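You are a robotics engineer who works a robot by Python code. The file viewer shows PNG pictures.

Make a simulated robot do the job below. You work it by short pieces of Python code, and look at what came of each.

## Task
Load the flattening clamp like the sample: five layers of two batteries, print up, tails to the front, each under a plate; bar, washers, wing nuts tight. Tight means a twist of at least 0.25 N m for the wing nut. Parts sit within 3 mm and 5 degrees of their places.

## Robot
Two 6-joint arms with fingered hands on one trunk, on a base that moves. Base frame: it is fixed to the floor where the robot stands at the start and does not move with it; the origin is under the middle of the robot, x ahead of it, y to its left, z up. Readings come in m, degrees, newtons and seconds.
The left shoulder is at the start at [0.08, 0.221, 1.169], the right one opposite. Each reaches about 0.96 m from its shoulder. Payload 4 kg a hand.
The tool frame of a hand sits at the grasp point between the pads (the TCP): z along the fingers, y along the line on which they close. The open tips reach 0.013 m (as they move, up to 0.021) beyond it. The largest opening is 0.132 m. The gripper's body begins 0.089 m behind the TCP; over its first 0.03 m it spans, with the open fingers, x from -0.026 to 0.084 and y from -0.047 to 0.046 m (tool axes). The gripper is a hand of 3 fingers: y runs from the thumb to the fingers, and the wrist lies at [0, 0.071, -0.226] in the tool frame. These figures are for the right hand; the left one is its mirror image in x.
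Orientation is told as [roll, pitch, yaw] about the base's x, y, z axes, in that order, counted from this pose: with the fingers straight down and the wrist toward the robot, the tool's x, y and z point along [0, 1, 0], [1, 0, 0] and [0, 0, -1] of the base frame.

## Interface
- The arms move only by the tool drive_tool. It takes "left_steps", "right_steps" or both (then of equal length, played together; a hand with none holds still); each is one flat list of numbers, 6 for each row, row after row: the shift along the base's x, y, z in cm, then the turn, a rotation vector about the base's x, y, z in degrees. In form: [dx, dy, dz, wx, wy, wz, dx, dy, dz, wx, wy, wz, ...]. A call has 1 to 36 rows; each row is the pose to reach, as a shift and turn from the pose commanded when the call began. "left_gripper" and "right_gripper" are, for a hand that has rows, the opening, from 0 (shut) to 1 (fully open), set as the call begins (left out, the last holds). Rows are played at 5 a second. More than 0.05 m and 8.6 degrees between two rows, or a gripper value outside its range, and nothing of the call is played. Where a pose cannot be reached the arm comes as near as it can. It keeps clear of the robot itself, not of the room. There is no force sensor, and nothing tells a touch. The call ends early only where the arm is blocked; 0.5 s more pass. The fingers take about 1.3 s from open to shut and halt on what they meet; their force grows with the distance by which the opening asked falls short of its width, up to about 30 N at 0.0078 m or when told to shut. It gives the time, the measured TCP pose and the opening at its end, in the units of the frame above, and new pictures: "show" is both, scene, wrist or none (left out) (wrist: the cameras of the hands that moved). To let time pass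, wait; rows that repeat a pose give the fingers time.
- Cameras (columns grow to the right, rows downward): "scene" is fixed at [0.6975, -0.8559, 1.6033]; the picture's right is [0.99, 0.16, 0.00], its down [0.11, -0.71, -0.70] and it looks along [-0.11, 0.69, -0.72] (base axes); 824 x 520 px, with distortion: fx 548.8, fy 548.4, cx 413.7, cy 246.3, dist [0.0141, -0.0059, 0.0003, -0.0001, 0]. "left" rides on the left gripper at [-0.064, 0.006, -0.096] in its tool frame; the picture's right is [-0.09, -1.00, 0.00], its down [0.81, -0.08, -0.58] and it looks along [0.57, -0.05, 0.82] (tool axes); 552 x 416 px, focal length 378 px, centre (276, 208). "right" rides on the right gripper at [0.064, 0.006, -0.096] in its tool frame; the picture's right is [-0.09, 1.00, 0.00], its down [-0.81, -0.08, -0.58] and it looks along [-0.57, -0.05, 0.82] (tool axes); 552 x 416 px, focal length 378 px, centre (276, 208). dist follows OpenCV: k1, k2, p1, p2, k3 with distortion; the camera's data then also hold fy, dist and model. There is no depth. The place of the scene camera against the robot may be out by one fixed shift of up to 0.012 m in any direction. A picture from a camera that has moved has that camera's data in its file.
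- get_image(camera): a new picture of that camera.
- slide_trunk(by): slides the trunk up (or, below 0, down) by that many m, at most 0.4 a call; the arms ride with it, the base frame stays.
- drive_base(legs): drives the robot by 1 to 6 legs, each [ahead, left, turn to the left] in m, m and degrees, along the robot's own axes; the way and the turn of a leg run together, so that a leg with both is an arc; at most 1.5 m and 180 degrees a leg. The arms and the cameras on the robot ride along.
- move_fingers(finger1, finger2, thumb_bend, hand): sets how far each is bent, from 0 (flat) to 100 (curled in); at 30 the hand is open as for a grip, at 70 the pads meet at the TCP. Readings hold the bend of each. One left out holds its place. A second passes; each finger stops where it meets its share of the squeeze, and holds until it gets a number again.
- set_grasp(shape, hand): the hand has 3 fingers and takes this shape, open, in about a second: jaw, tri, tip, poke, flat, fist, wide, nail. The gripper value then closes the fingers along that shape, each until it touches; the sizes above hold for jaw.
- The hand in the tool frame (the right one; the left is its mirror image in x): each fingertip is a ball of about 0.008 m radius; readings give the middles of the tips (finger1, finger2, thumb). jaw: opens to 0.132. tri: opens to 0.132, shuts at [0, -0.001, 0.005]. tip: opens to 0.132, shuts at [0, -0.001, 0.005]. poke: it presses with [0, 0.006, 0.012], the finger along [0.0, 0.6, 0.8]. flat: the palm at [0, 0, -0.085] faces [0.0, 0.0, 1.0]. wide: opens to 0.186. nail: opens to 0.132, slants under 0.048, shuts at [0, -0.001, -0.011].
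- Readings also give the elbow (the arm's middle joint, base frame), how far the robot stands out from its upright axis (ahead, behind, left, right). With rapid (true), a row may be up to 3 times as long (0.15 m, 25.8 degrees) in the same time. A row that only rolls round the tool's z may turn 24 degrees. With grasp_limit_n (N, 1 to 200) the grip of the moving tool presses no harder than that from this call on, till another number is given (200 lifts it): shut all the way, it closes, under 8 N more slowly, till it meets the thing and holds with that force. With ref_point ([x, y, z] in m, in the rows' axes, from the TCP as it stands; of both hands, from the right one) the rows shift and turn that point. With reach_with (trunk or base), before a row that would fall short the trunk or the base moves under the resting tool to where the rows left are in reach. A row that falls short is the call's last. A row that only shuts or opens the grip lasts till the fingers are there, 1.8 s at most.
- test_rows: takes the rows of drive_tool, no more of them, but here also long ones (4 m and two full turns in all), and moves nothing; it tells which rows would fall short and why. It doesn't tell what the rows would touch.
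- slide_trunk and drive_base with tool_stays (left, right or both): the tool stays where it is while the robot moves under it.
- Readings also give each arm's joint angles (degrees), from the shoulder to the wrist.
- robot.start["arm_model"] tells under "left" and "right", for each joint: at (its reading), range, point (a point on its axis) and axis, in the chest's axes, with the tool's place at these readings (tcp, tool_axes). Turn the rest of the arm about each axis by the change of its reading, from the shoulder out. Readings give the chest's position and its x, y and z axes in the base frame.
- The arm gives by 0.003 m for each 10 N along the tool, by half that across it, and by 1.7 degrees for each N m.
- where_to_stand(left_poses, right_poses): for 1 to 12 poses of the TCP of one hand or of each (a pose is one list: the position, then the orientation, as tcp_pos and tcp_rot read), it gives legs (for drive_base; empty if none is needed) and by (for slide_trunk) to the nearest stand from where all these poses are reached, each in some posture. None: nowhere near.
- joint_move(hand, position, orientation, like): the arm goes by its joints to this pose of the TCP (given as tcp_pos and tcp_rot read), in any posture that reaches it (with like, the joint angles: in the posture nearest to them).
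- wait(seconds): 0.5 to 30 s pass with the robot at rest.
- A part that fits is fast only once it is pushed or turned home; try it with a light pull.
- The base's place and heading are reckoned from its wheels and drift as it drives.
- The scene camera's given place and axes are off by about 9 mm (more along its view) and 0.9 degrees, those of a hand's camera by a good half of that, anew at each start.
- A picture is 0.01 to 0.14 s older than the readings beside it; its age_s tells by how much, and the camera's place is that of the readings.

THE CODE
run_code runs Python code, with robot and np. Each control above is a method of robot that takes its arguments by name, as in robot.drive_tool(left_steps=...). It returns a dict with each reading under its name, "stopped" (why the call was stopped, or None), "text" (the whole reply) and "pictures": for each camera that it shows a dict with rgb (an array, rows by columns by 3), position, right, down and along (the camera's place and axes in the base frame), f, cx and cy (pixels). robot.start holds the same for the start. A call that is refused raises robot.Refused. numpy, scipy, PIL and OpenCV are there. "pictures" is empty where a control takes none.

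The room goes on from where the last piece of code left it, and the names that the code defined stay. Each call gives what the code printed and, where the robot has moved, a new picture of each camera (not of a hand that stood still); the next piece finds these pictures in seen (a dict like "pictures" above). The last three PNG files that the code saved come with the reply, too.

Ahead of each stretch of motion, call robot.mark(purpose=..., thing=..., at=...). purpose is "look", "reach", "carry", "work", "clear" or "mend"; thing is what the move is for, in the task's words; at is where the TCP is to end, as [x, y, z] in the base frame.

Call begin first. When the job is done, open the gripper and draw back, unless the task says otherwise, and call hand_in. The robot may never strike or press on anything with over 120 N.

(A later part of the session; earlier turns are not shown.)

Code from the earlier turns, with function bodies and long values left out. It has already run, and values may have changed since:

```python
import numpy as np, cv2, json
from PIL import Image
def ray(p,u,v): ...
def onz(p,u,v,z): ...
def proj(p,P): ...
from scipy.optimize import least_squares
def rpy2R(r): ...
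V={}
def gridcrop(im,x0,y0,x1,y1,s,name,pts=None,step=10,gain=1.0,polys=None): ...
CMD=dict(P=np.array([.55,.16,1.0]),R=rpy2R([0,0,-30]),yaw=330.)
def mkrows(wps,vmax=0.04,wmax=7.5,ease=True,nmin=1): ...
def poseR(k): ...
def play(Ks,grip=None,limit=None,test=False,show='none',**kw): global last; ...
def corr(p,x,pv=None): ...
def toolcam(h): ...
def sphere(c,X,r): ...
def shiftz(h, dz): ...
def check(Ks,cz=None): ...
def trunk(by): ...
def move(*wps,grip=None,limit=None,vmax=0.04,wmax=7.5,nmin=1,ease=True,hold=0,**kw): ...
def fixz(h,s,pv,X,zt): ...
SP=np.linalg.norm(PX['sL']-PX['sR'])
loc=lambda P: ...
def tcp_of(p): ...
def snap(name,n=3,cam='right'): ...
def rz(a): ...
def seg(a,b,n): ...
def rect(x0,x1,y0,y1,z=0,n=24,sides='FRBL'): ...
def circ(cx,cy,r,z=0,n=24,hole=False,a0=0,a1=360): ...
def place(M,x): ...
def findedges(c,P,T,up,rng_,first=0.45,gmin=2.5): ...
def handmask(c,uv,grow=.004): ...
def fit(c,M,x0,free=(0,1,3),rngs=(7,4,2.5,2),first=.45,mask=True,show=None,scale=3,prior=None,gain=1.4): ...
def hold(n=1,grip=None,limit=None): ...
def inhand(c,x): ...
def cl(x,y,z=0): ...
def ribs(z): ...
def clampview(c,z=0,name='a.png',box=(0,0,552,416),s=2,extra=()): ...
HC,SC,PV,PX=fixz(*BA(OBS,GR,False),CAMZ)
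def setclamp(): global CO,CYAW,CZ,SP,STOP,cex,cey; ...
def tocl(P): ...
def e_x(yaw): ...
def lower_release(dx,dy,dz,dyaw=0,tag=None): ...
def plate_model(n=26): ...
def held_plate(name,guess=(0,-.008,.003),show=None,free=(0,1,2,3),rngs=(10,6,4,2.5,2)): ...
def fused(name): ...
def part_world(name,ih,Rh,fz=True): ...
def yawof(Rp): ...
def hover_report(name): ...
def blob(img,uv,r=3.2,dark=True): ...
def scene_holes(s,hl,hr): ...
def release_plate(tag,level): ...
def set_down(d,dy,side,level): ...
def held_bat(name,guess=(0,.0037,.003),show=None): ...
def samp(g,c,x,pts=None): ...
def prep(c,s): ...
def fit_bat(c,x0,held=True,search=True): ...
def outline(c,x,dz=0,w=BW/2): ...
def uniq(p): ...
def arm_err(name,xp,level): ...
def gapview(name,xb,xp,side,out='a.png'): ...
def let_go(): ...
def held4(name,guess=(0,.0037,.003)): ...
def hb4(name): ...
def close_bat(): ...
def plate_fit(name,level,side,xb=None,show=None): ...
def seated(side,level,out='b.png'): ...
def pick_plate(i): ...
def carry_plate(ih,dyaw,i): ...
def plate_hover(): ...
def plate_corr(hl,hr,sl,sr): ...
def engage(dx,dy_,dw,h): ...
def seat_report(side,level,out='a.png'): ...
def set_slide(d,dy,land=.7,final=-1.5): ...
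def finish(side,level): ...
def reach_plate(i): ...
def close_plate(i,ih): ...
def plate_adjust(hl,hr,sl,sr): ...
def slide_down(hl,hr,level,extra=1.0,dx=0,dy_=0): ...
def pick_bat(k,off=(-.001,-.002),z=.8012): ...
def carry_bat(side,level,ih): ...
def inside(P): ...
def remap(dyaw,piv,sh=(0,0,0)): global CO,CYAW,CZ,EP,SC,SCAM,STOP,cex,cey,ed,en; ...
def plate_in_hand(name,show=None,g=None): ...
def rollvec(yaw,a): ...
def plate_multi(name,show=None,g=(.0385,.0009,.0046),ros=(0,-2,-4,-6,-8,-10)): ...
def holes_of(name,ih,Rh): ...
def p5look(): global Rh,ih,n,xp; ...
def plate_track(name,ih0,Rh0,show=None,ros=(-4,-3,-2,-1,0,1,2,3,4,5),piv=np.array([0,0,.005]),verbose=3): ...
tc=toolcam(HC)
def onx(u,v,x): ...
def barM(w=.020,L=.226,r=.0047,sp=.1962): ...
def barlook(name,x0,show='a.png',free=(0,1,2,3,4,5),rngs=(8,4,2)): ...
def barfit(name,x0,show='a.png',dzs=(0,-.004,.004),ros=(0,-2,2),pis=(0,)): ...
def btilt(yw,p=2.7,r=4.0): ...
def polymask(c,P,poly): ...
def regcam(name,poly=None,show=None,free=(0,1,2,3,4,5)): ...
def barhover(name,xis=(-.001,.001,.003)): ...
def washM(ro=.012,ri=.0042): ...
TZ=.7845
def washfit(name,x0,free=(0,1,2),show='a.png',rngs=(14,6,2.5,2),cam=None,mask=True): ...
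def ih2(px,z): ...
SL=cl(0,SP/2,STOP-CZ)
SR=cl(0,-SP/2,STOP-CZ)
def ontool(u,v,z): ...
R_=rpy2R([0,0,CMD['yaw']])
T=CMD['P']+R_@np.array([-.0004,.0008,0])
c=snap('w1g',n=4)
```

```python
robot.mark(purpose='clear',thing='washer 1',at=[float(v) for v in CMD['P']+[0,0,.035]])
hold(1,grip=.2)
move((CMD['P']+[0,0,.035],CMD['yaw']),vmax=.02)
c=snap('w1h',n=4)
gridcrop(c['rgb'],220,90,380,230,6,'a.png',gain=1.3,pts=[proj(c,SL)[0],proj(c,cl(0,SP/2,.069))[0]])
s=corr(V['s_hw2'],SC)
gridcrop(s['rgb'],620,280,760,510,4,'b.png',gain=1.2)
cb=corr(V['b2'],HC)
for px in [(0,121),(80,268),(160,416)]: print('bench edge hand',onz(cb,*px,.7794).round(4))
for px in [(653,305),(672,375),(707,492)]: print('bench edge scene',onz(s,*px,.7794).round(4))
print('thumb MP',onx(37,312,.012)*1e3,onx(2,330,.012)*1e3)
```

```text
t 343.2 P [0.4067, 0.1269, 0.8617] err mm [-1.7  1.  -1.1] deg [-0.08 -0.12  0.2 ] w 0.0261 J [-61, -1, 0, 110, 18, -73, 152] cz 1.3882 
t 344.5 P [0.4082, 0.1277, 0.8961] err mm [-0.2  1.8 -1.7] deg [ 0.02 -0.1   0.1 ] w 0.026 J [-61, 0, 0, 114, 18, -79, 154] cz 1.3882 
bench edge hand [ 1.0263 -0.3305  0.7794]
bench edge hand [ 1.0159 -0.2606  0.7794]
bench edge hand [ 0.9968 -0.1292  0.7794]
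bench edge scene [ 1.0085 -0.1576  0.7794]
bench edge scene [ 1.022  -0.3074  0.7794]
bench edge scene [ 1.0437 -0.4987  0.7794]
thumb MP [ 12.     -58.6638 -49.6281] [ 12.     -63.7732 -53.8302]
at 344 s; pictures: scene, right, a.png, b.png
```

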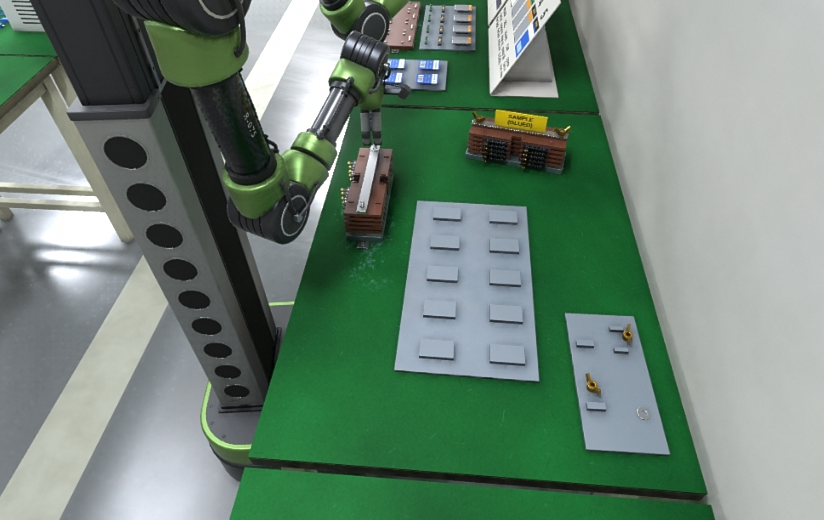

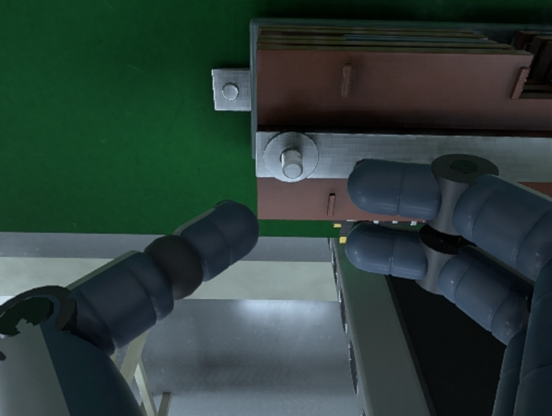

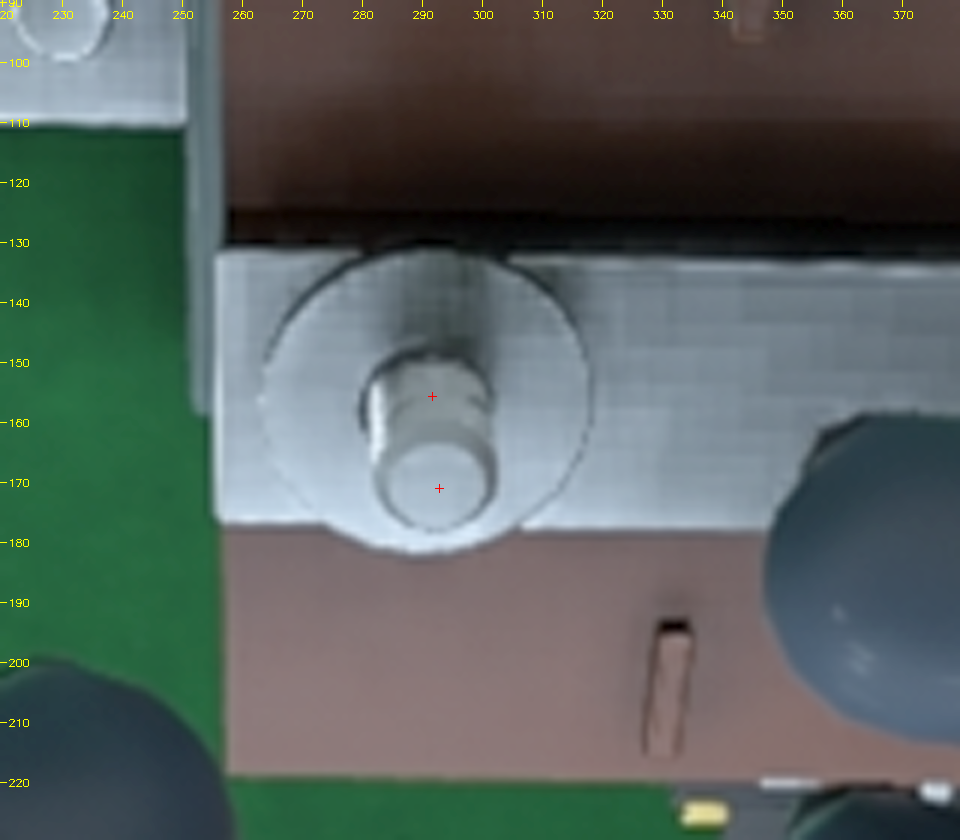

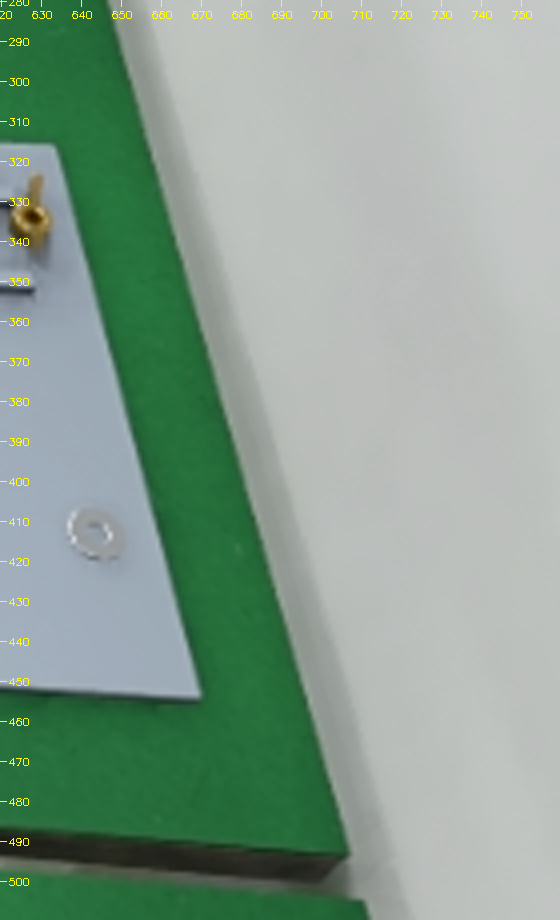

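```python
def prof(img,v,u0,u1): return img[v-2:v+3,u0:u1].astype(float).mean((0,2)).round(0)
for k,vs in (('b1',(150,250,350)),('b2',(220,300,400))):
    for v in vs: print(k,v,prof(V[k]['rgb'],v,0,180)[::4].astype(int).tolist())
for v in (320,400,470): print('s',v,prof(V['s_hw2']['rgb'],v,650,730)[::2].astype(int).tolist())
gridcrop(V['b1']['rgb'],0,0,200,416,2,'a.png',step=20,gain=1.6)
```

```text
b1 150 [132, 133, 134, 134, 135, 134, 134, 135, 135, 133, 132, 130, 124, 114, 102, 98, 93, 86, 86, 72, 30, 30, 30, 30, 30, 29, 30, 30, 30, 31, 29, 29, 28, 27, 27, 26, 24, 23, 22, 19, 16, 28, 81, 82, 83]
b1 250 [134, 133, 132, 133, 134, 135, 135, 134, 134, 134, 134, 135, 135, 134, 134, 134, 135, 135, 134, 134, 133, 132, 129, 115, 110, 107, 102, 96, 95, 50, 35, 38, 44, 38, 35, 61, 40, 36, 34, 33, 33, 33, 33, 32, 30]
b1 350 [86, 84, 83, 81, 79, 78, 77, 76, 75, 74, 72, 38, 36, 33, 32, 32, 33, 34, 33, 33, 31, 30, 28, 30, 51, 78, 58, 47, 88, 100, 134, 136, 135, 123, 121, 118, 112, 106, 105, 42, 41, 40, 42, 44, 43]
b2 220 [136, 136, 136, 136, 133, 129, 122, 113, 111, 109, 104, 97, 92, 32, 32, 30, 29, 28, 28, 29, 29, 29, 30, 30, 29, 29, 29, 29, 28, 28, 27, 26, 25, 24, 23, 19, 15, 45, 64, 63, 61, 60, 59, 57, 53]
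b2 300 [136, 109, 64, 36, 37, 46, 43, 44, 45, 45, 39, 44, 38, 32, 32, 33, 39, 36, 38, 34, 38, 44, 45, 44, 45, 46, 47, 47, 46, 46, 46, 45, 43, 41, 40, 39, 27, 36, 41, 45, 51, 48, 46, 51, 69]
b2 400 [85, 84, 82, 81, 79, 77, 76, 76, 76, 75, 75, 73, 72, 68, 65, 52, 31, 33, 36, 39, 40, 39, 37, 33, 32, 32, 31, 29, 27, 26, 28, 31, 38, 71, 104, 41, 42, 42, 43, 45, 44, 45, 45, 45, 45]
s 320 [56, 54, 53, 50, 95, 129, 131, 141, 150, 171, 177, 180, 182, 182, 182, 182, 182, 182, 182, 181, 181, 182, 182, 182, 181, 180, 179, 178, 177, 177, 176, 176, 177, 177, 177, 177, 178, 178, 179, 180]
s 400 [157, 157, 158, 81, 48, 52, 53, 55, 56, 55, 56, 54, 53, 51, 50, 62, 133, 134, 136, 143, 149, 168, 172, 175, 175, 176, 176, 176, 176, 176, 176, 175, 176, 176, 177, 178, 179, 179, 179, 179]
s 470 [55, 56, 55, 55, 55, 55, 54, 53, 54, 54, 54, 53, 52, 53, 55, 54, 55, 55, 53, 54, 54, 54, 51, 50, 50, 63, 132, 133, 135, 142, 150, 166, 173, 175, 176, 176, 177, 177, 177, 178]
at 344 s; pictures: a.png
```

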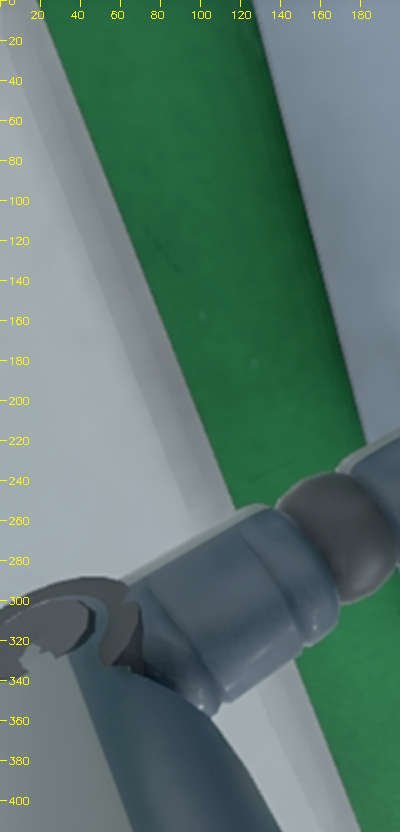

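```python
def plane(c,a,b):
    o,d1=ray(c,*a);_,d2=ray(c,*b);n=np.cross(d1,d2);n/=np.linalg.norm(n);return n,n@o
c1=corr(V['b1'],HC);c2_=corr(V['b2'],HC);s=corr(V['s_hw2'],SC)
def at(ps,y=-.39):
    A=np.array([[n[0],n[2]] for n,d in ps]);b=np.array([d-n[1]*y for n,d in ps]);return np.linalg.lstsq(A,b,rcond=None)[0]
ps=plane(s,(667,320),(711,470));p1=plane(c1,(52,150),(90.5,250))
print('shadow line',at([ps,p1]))
ps=plane(s,(657.8,320),(700.6,470));p1=plane(c1,(76.5,150),(115,250))
print('bench edge',at([ps,p1]))
n,d=plane(c2_,(24,220),(24+72,400));print('b2',at([plane(s,(667,320),(711,470)),(n,d)],y=-.27),at([plane(s,(667,320),(711,470)),plane(c1,(52,150),(90.5,250))],y=-.27))
```

```text
shadow line [1.0743 0.7266]
bench edge [1.0378 0.7686]
b2 [1.0449 0.7635] [1.0491 0.7549]
at 344 s; pictures: none, as the robot has not moved
```

```python
W2h=np.array([.9635,-.3912,.7863])
robot.mark(purpose='reach',thing='washer 2',at=[float(W2h[0]),float(W2h[1]),TZ])
move(([.56,.0,.925],256),([.84,-.29,.875],207),(np.r_[W2h[:2],.8125],194),vmax=.045,wmax=8)
snap('w2a',n=4);xw=washfit('w2a',W2h)
print(last['right_fingertips'])
```

```text
t 348.9 P [0.961, -0.3859, 0.8109] err mm [-2.5  5.3 -1.6] deg [-0.34  0.12  0.3 ] w 0.0259 J [24, 34, 0, 52, 20, -50, 147] cz 1.3885 
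washer [ 0.9638 -0.3908  0.7872  0.      0.      0.    ] (54, 56, 0.13) inhand [ 4.8 -1.2 24.4]
[[0.012, 0.0205, -0.0114], [-0.0126, 0.021, -0.0102], [0.0004, -0.0231, -0.0116]]
at 349 s; pictures: scene, right, a.png
```

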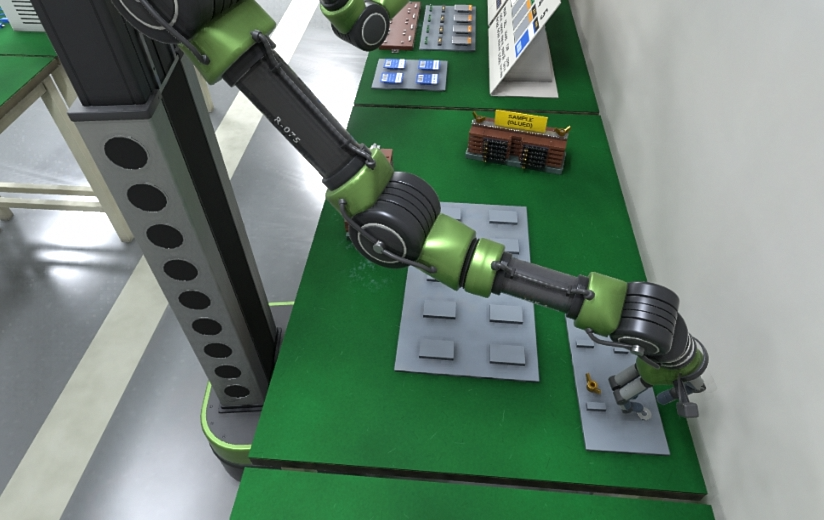

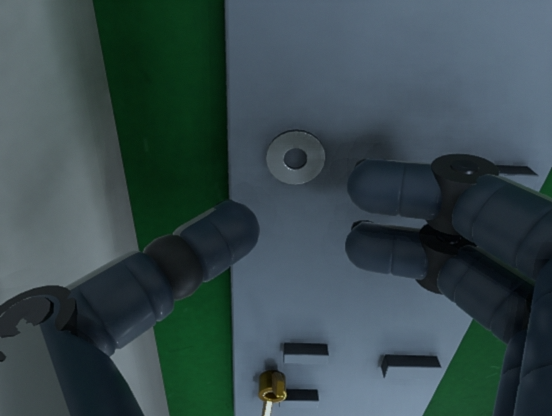

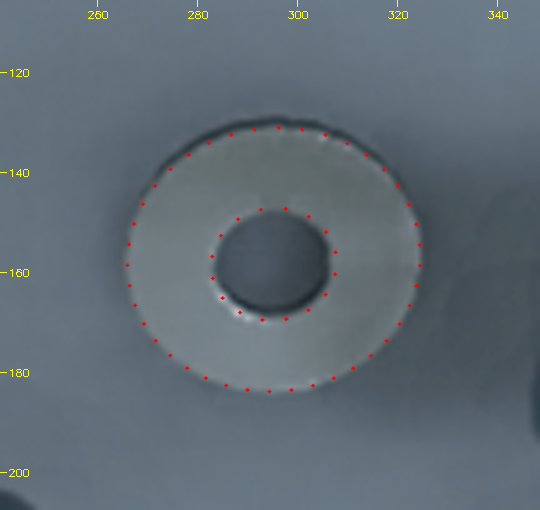

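```python
R_=rpy2R([0,0,CMD['yaw']]);T=CMD['P']+R_@np.array([.0032,0,0])
play(np.array([np.r_[T[:2],z,CMD['yaw'],0,0] for z in (.806,.797,.790,.7855,.7825)]))
print(last['right_fingertips'])
snap('w2b',n=3);xw=washfit('w2b',xw)
```

```text
t 350.3 P [0.9648, -0.3922, 0.7844] err mm [0.5 2.1 1.9] deg [-0.34 -0.29  0.4 ] w 0.0264 J [24, 36, 0, 43, 23, -44, 143] cz 1.3887 
[[0.012, 0.0205, -0.0114], [-0.0126, 0.021, -0.0102], [-0.0002, -0.0224, -0.013]]
washer [ 0.9628 -0.3913  0.7883  0.      0.      0.    ] (46, 56, 0.26) inhand [-0.8 -0.4 -2.8]
at 350 s; pictures: scene, right, a.png
```

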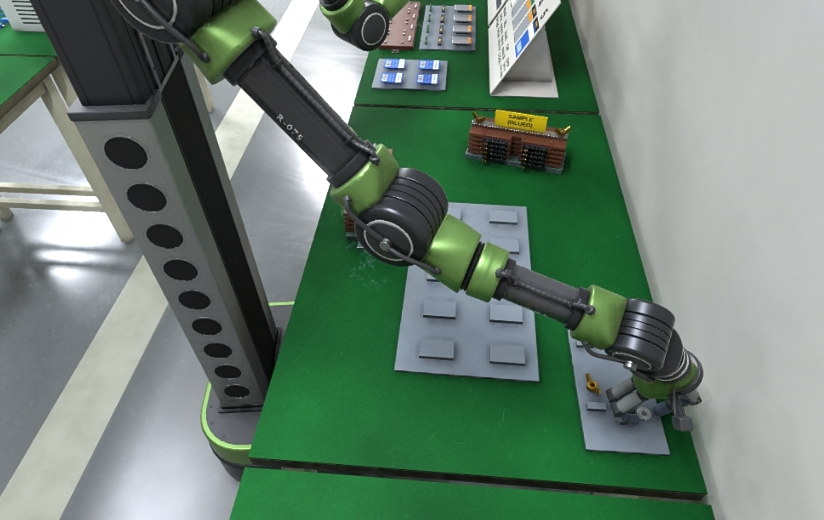

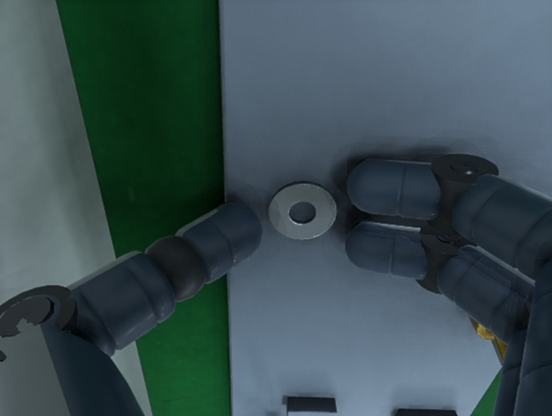

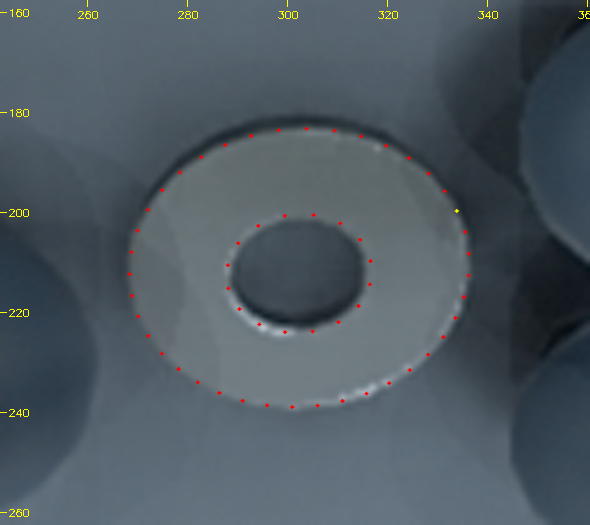

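```python
hold(1,grip=0,limit=5)
print(last['right_fingertips'])
robot.mark(purpose='carry',thing='washer 2',at=[float(v) for v in cl(0,-SP/2,.069)])
P0=CMD['P'].copy()
play(np.array([np.r_[P0+[0,0,z],CMD['yaw'],0,0] for z in (.005,.013,.021,.029)]))
print(last['right_fingertips'])
snap('w2d',n=3);P,R=tcp_of(V['w2d']);xw=washfit('w2d',P+R@[0,-.0027,-.0025],rngs=(6,4,2.5,2))
ihw=inhand('w2d',xw)
yw=266;R_=rpy2R([0,0,yw]);T=SR-R_@np.array([ihw[0],ihw[1],0])+[0,0,.0075]
Ks=mkrows([([.86,-.33,.875],205),([.55,-.13,.915],243),(T,yw)],vmax=.042,wmax=7.5)
print(len(Ks),check(Ks));t=play(Ks,test=True)
```

```text
t 351.2 P [0.9642, -0.3922, 0.7841] err mm [-0.1  2.1  1.6] deg [-0.31 -0.39  0.4 ] w 0.008 J [24, 36, 0, 43, 23, -44, 143] cz 1.3886 
[[0.0124, 0.012, -0.01], [-0.0122, 0.0101, -0.0098], [0.0002, -0.0146, -0.0121]]
t 352.6 P [0.9627, -0.393, 0.8109] err mm [-1.6  1.3 -0.6] deg [-0.32  0.02  0.3 ] w 0.0081 J [24, 35, 0, 51, 21, -50, 146] cz 1.3879 
[[0.0117, 0.0112, -0.0112], [-0.0122, 0.0101, -0.0098], [0.0002, -0.0146, -0.0121]]
washer [ 0.9651 -0.3913  0.812   0.      0.      0.    ] (11, 56, 0.16) inhand [-1.  -2.9 -0.9]
18 True
every row is in reach
right fingertips at the last pose, as now bent (base frame): [[0.439, -0.078, 0.893], [0.415, -0.077, 0.892], [0.428, -0.052, 0.894]]
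at 353 s; pictures: scene, right, a.png
```

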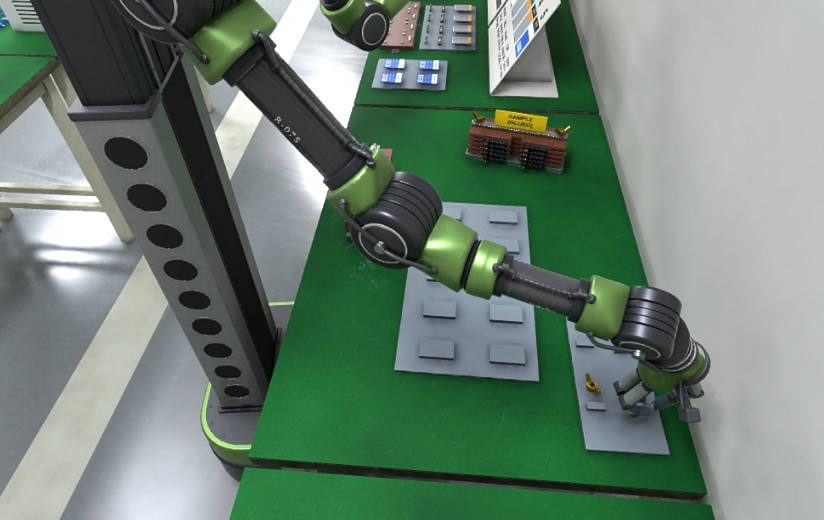

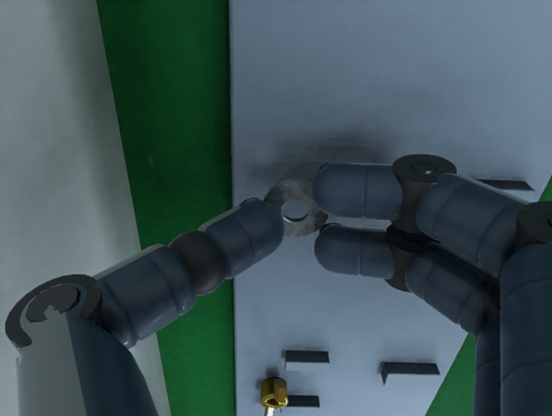

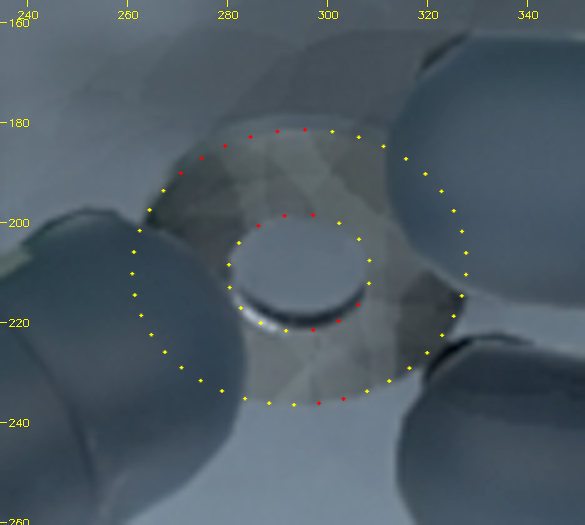

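```python
ihw=ontool(294.7,209.8,-.0023);print(ihw)
T=SR-R_@np.array([ihw[0],ihw[1],0])+[0,0,.0055]
move(([.86,-.33,.875],205),([.55,-.13,.915],243),(T+[.012,-.004,.012],yw-3),(T,yw),vmax=.042,wmax=7.5)
c=snap('w2e',n=4)
gridcrop(c['rgb'],240,130,360,250,8,'a.png',gain=1.3,pts=[proj(c,SR)[0],proj(c,cl(0,-SP/2,.069))[0]])
print((inhand('w2e',SR)*1e3).round(1),last['right_elbow'])
```

```text
[ 0.0002 -0.0028 -0.0023]
t 356.9 P [0.4256, -0.0648, 0.8813] err mm [-1.5  2.8 -0.5] deg [ 0.01  0.1  -0.2 ] w 0.0079 J [-45, -29, 0, 136, 19, -72, 152] cz 1.3886 
[ 2.4 -0.1  5.7] [0.2396, -0.4261, 1.0409]
at 357 s; pictures: scene, right, a.png
```

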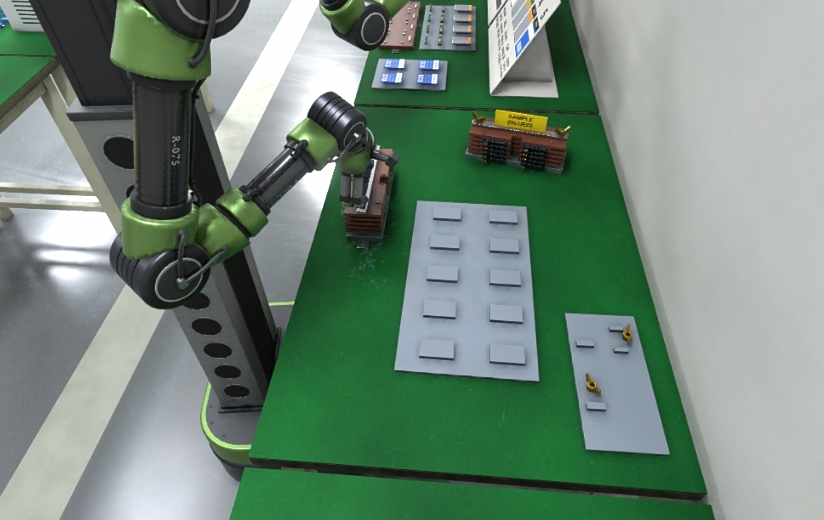

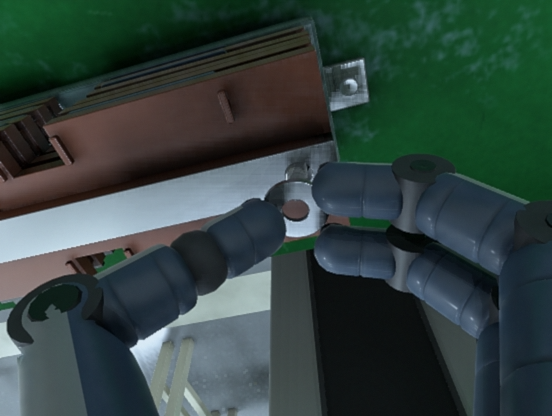

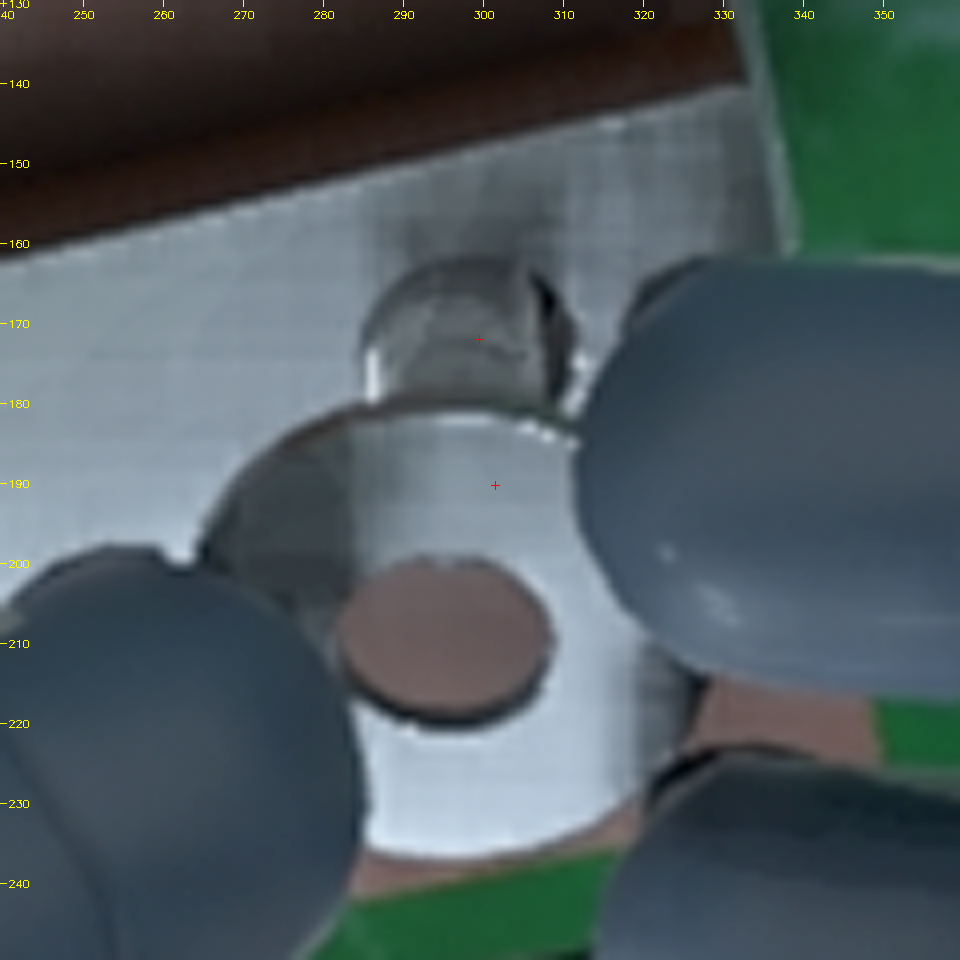

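```python
R_=rpy2R([0,0,CMD['yaw']]);T=CMD['P']+R_@np.array([.0017,.0015,0])
play(np.array([np.r_[T-[0,0,z],CMD['yaw'],0,0] for z in (.002,.004)]))
c=snap('w2f',n=4)
gridcrop(c['rgb'],240,130,360,250,8,'a.png',gain=1.3,pts=[proj(c,SR)[0],proj(c,cl(0,-SP/2,.069))[0]])
print((inhand('w2f',SR)*1e3).round(1))
```

```text
t 357.6 P [0.4271, -0.0669, 0.8757] err mm [-1.6  2.3 -2.1] deg [-0.09  0.11 -0.2 ] w 0.0082 J [-44, -29, 0, 136, 19, -71, 151] cz 1.3886 
[ 2.4 -4.7  1.6]
at 358 s; pictures: scene, right, a.png
```

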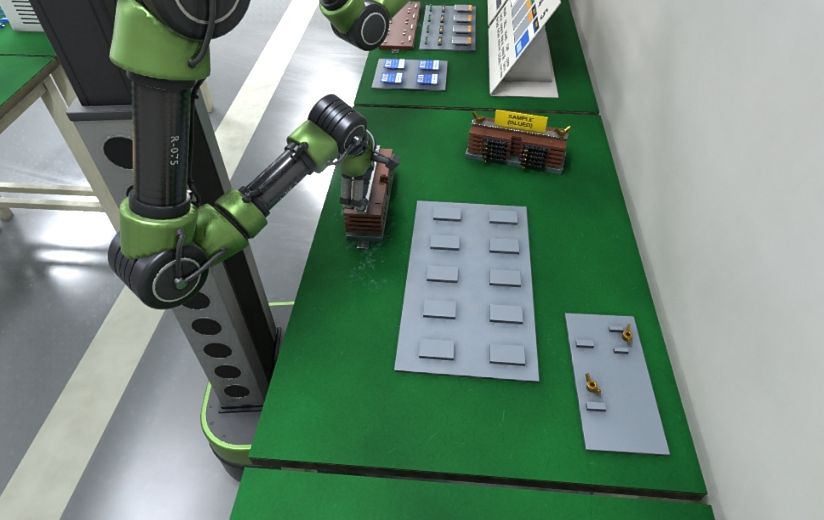

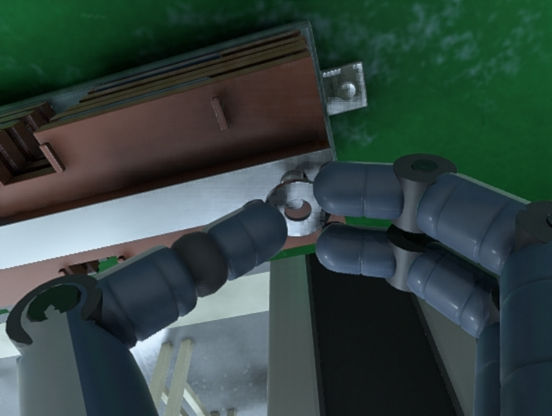

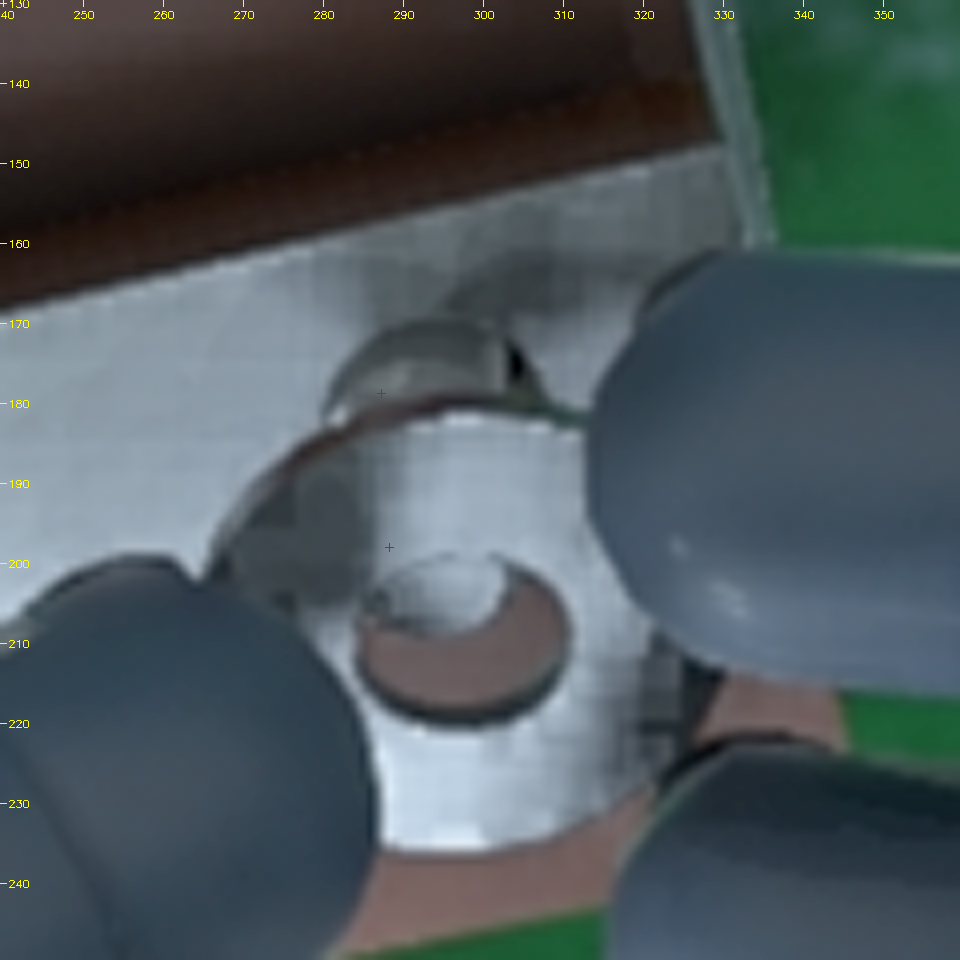

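```python
d=ontool(293.7,200.8,.0018)-ontool(297.5,209.8,-.0023);print(d*1e3)
T=CMD['P']+R_@np.array([d[0],d[1],0])
play(np.array([np.r_[T-[0,0,z],CMD['yaw'],0,0] for z in (0,.0015,.004,.0075,.011,.013)]))
c=snap('w2g',n=4)
gridcrop(c['rgb'],240,150,360,270,7,'a.png',gain=1.3)
print((inhand('w2g',SR)*1e3).round(1))
```

```text
[ 0.8852 -1.0148  4.1   ]
t 359.3 P [0.428, -0.0669, 0.8636] err mm [-1.6  1.3 -1.2] deg [-0.09  0.11 -0.2 ] w 0.0081 J [-44, -30, 0, 134, 19, -69, 150] cz 1.3886 
[  0.3  -2.4 -12.3]
at 359 s; pictures: scene, right, a.png
```

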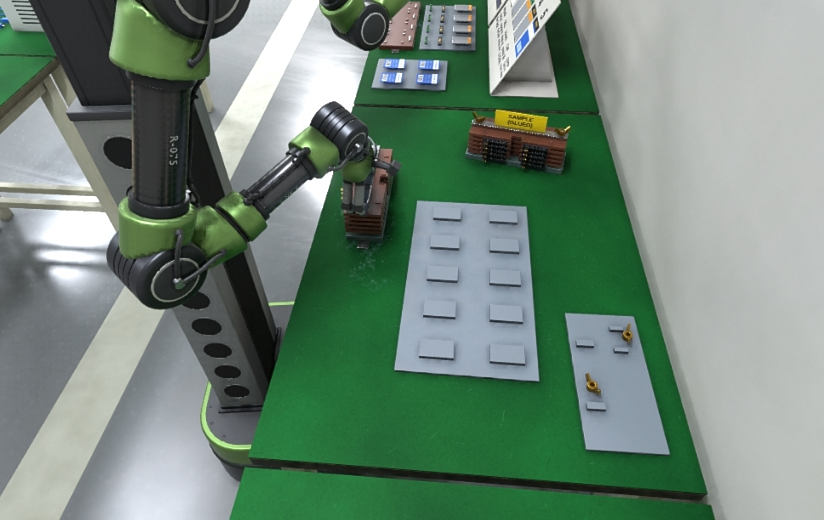

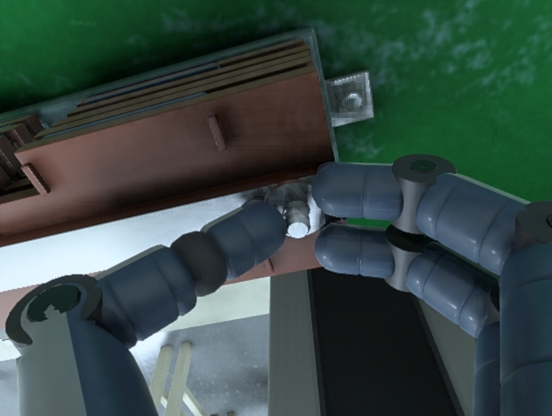

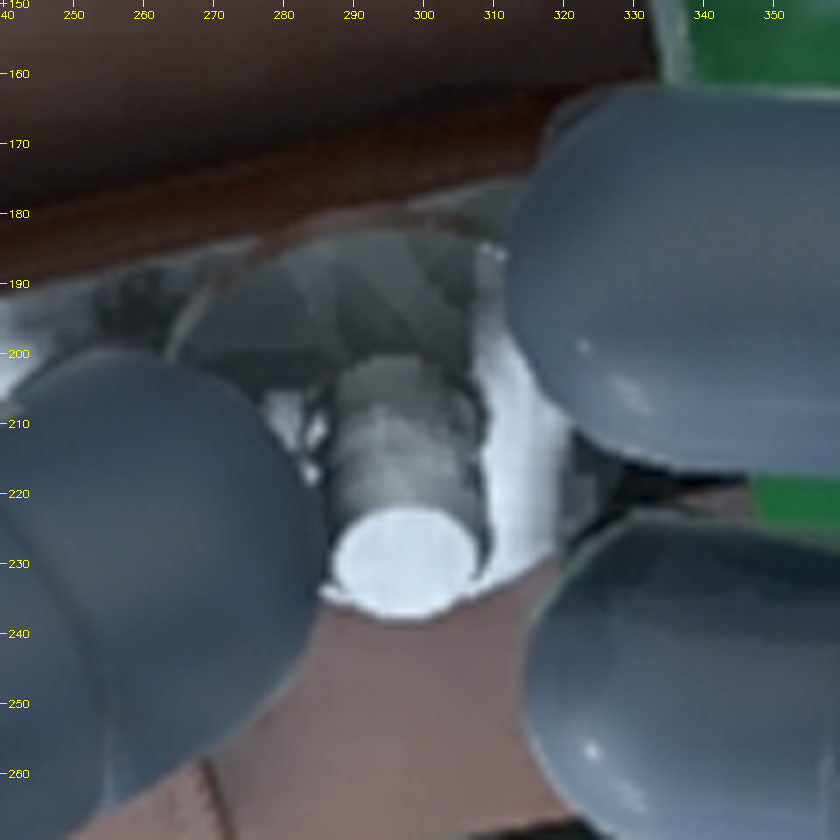

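```python
robot.mark(purpose='clear',thing='washer 2',at=[float(v) for v in CMD['P']+[0,0,.035]])
hold(1,grip=.22)
move((CMD['P']+[0,0,.03],CMD['yaw']),vmax=.02)
c=snap('w2h',n=4)
gridcrop(c['rgb'],220,90,380,230,6,'b.png',gain=1.3,pts=[proj(c,SR)[0],proj(c,cl(0,-SP/2,.069))[0]])
ca=corr(V['w1a'],HC);gridcrop(ca['rgb'],230,245,300,340,9,'a.png',gain=1.6)
c3=corr(V['b3'],HC);gridcrop(c3['rgb'],410,0,540,185,5,'c.png',gain=1.5)
```

```text
t 360.4 P [0.4281, -0.067, 0.8635] err mm [-1.5  1.2 -1.3] deg [ 0.01  0.1  -0.2 ] w 0.0291 J [-44, -30, 0, 134, 19, -69, 150] cz 1.3886 
t 361.7 P [0.4279, -0.0662, 0.8928] err mm [-1.7  2.  -2. ] deg [ 0.01  0.1  -0.2 ] w 0.0294 J [-44, -29, 0, 138, 19, -74, 152] cz 1.3886
at 362 s; pictures: scene, right, b.png, a.png, c.png
```

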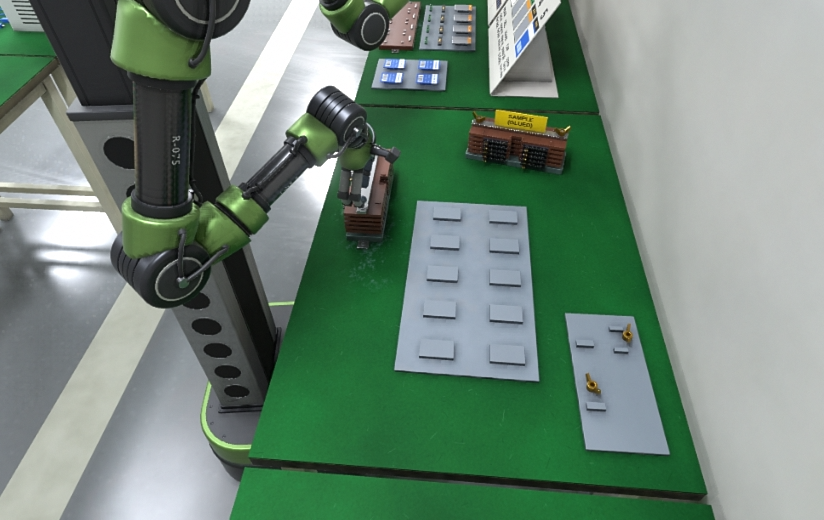

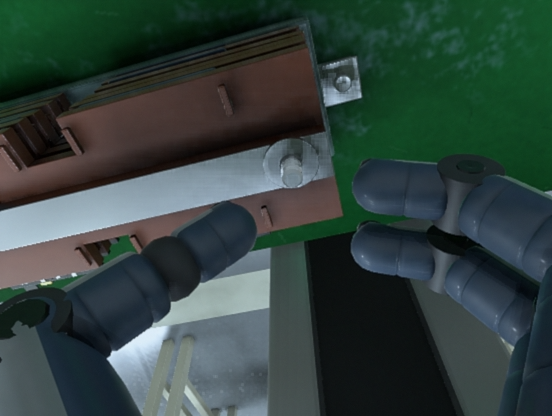

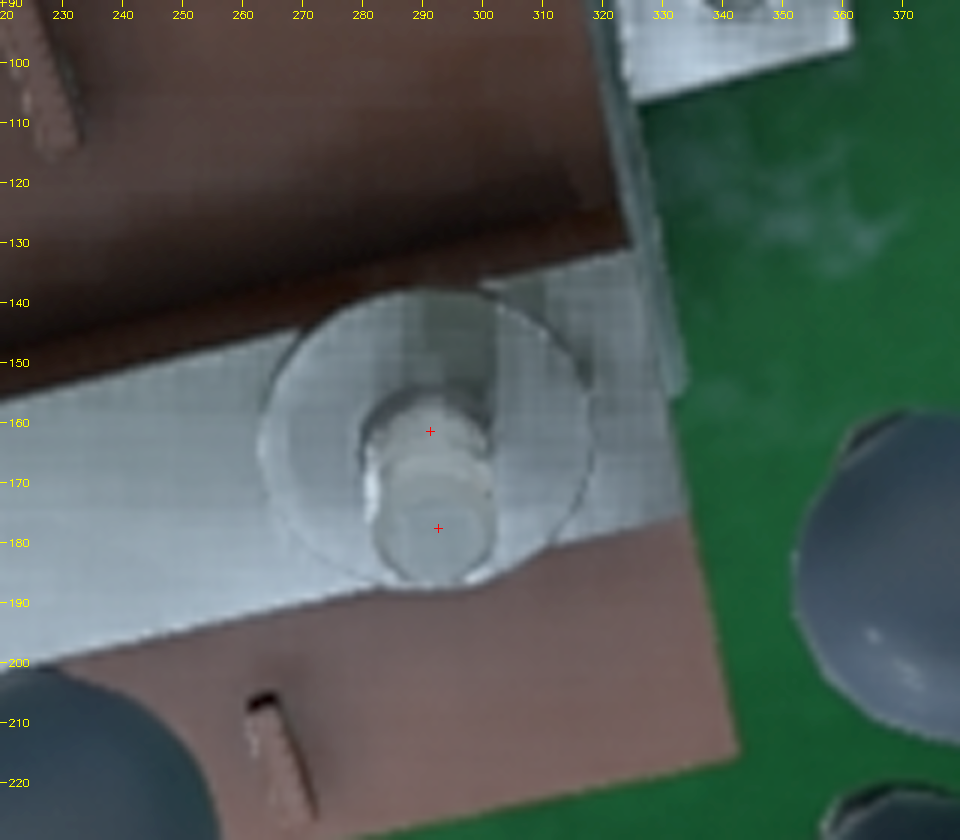

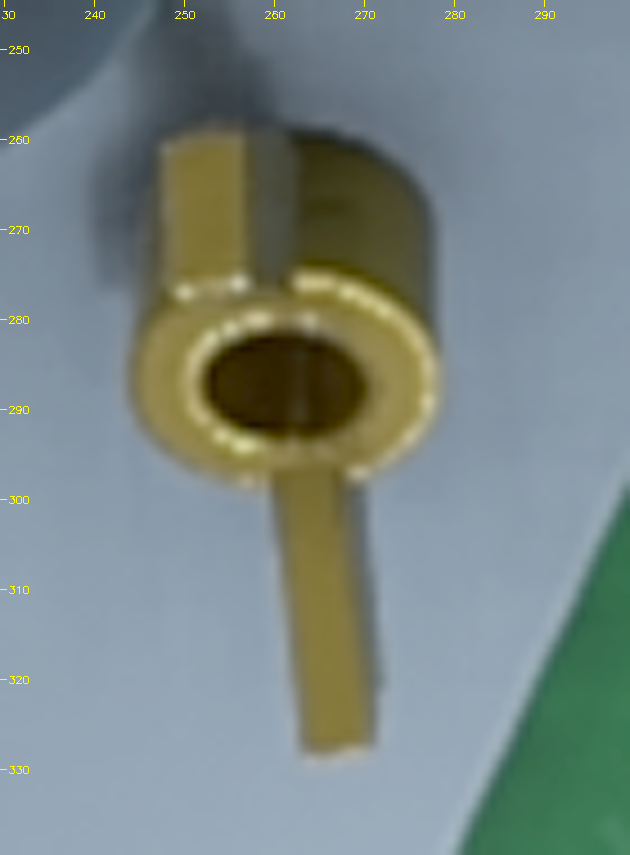

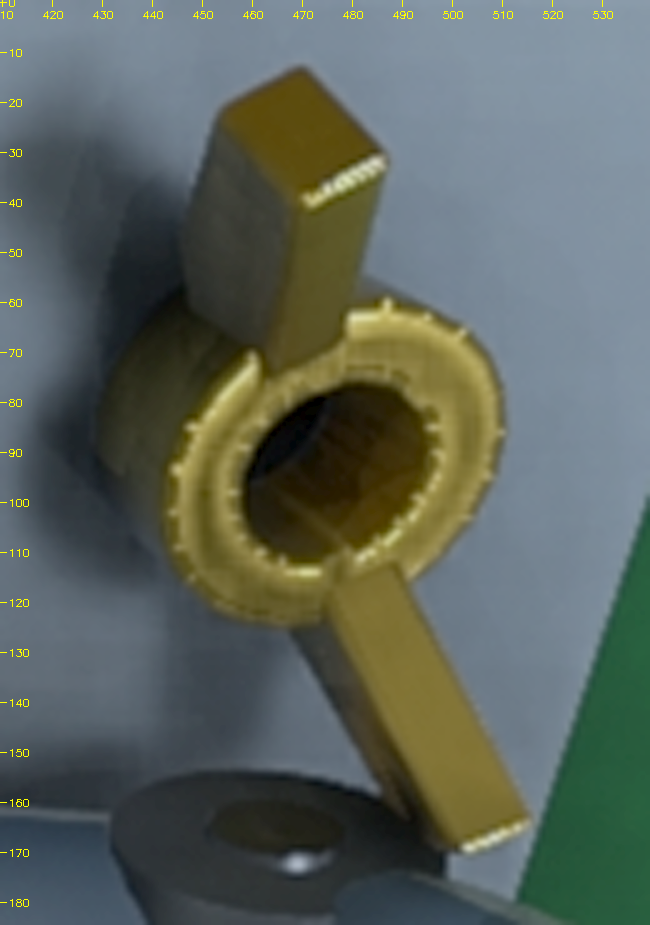

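```python
ca=corr(V['w1a'],HC);cb3=corr(V['b3'],HC);cb1=corr(V['b1'],HC)
# params: R,H,t,r0,r1,h1,r2,h2 ; per view x,y,z,ang
def npt(p,v,r,h,side=0,sg=1):
    a=np.radians(v[3]);d=np.array([np.cos(a),np.sin(a),0]);n=np.array([-d[1],d[0],0]);return np.array(v[:3])+d*r*sg+n*side*p[2]/2+[0,0,h]
def cdist(c,p,v,h,px):
    Q=onz(c,*px,v[2]+h);return (np.hypot(*(Q[:2]-v[:2]))-p[0])*2500
def res(z):
    p=z[:8]/1e3;va=np.r_[z[8:10]/1e3,.7847,z[10]];vb=np.r_[z[11:13]/1e3,.7853,z[13]];vc=np.r_[z[14:16]/1e3,.7854,z[16]];r=[]
    for px in [(244,287),(278.3,286.5),(268,275.2),(255,297.6),(272,296.5)]: r.append(cdist(ca,p,va,p[1],px))
    for px in [(263,258.9),(272,261.6)]: r.append(cdist(ca,p,va,0,px))
    r+=list(proj(ca,npt(p,va,0,p[1]))[0]-[261.2,287.2])
    r+=list(proj(ca,npt(p,va,p[4],p[5]))[0]-[266.8,328.3])+list(proj(ca,npt(p,va,p[4],p[5],0,-1))[0]-[252.8,276.6])+list(proj(ca,npt(p,va,p[6],p[7],0,-1))[0]-[252,259.5])
    for px in [(510.5,86),(442,100),(490,60),(465,125),(447,116),(503,104)]: r.append(cdist(cb3,p,vb,p[1],px))
    for px in [(429,82),(436,64)]: r.append(cdist(cb3,p,vb,0,px))
    r+=list(proj(cb3,npt(p,vb,0,p[1]))[0]-[477,93.5])
    for rr,hh,sd,sg,px in [(4,5,1,1,(515.5,164)),(4,5,-1,1,(500,170.5)),(4,5,1,-1,(487,31.5)),(4,5,-1,-1,(470,40)),(6,7,1,-1,(469.7,12.5)),(6,7,-1,-1,(453,21.5)),(3,1,-1,1,(475,119)),(3,1,1,1,(489,112)),(3,1,-1,-1,(464,75)),(3,1,1,-1,(478,68))]:
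        r+=list(proj(cb3,npt(p,vb,p[rr],p[hh],sd,sg))[0]-px)
    r+=list(proj(cb1,npt(p,vc,0,p[1]))[0]-[407.5,56.2])
    for rr,hh,sd,sg,px in [(4,5,1,1,(434.2,102.5)),(4,5,-1,1,(425.2,108)),(4,5,1,-1,(404.8,12.3)),(4,5,-1,-1,(395.3,18.7)),(6,7,1,-1,(396.5,1.8)),(6,7,-1,-1,(387,7.5))]:
        r+=list(proj(cb1,npt(p,vc,p[rr],p[hh],sd,sg))[0]-px)
    return np.array(r)
so=least_squares(res,[8,11,4,6,17,21,21,15,884,-357,121,885,-358,121,885,-358,121],loss='soft_l1')
print(so.x.round(2),np.abs(so.fun).max().round(2),so.fun.std().round(2))
NP_=so.x[:8]/1e3
```

```text
[   7.96   10.55    3.43    6.14   16.97   20.17   19.68   13.11  881.85 -356.98  121.62  883.24 -359.09  121.18  883.76 -357.77  121.45] 1.25 0.42
at 362 s; pictures: none, as the robot has not moved
```

```python
N1=np.array([.8835,-.358,.7847])
robot.mark(purpose='reach',thing='wing nut 1',at=[float(v) for v in N1])
move(([.55,-.13,.905],248),([.80,-.31,.86],218),(np.r_[N1[:2]+[.001,-.002],.815],211.4),vmax=.045,wmax=8,grip=.185)
def nutM(p=NP_):
    R_,H,t,r0,r1,h1,r2,h2=p
    M=[circ(0,0,R_,H,14,a0=22,a1=158),circ(0,0,R_,H,14,a0=202,a1=338)]
    for sg in(1,-1):
        a,b=np.array([sg*(r0+.002),-sg*t/2,H+.0018]),np.array([sg*r1,-sg*t/2,h1]);a2,b2=a*[1,-1,1],b*[1,-1,1]
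        M+=[seg(a,b,6),seg(b,b2,3),seg(b2,a2,6)]
    return np.vstack(M)
MN=nutM()
def nutdraw(c,x,name,box=45,sc=8,gain=1.5,pts=None):
    uv=proj(c,place(MN,x)[0]);u0,v0=(uv.mean(0)-box).astype(int);u0=max(u0,0);v0=max(v0,0)
    im_=gridcrop(c['rgb'],u0,v0,u0+2*box,min(v0+2*box+10,416),sc,None,gain=gain,pts=pts)
    for u,v in uv: cv2.circle(im_,(int(((u-u0+.5)*sc-.5)*16),int(((v-v0+.5)*sc-.5)*16)),24,(255,0,0),-1,cv2.LINE_AA,4)
    Image.fromarray(im_).save(name)
c=snap('n1a',n=4);nutdraw(c,np.r_[N1,121.4,0,0],'a.png',box=55)
print((inhand('n1a',N1)*1e3).round(1),last['right_fingertips'])
```

```text
t 365.1 P [0.8824, -0.3616, 0.8131] err mm [-2.1 -1.6 -1.9] deg [-0.27  0.07  0.1 ] w 0.0239 J [25, 20, 0, 74, 28, -66, 132] cz 1.3883 
[-1.8 -2.5 29.8] [[0.0127, 0.0199, -0.0108], [-0.0125, 0.02, -0.011], [-0.0006, -0.0204, -0.0112]]
at 365 s; pictures: scene, right, a.png
```

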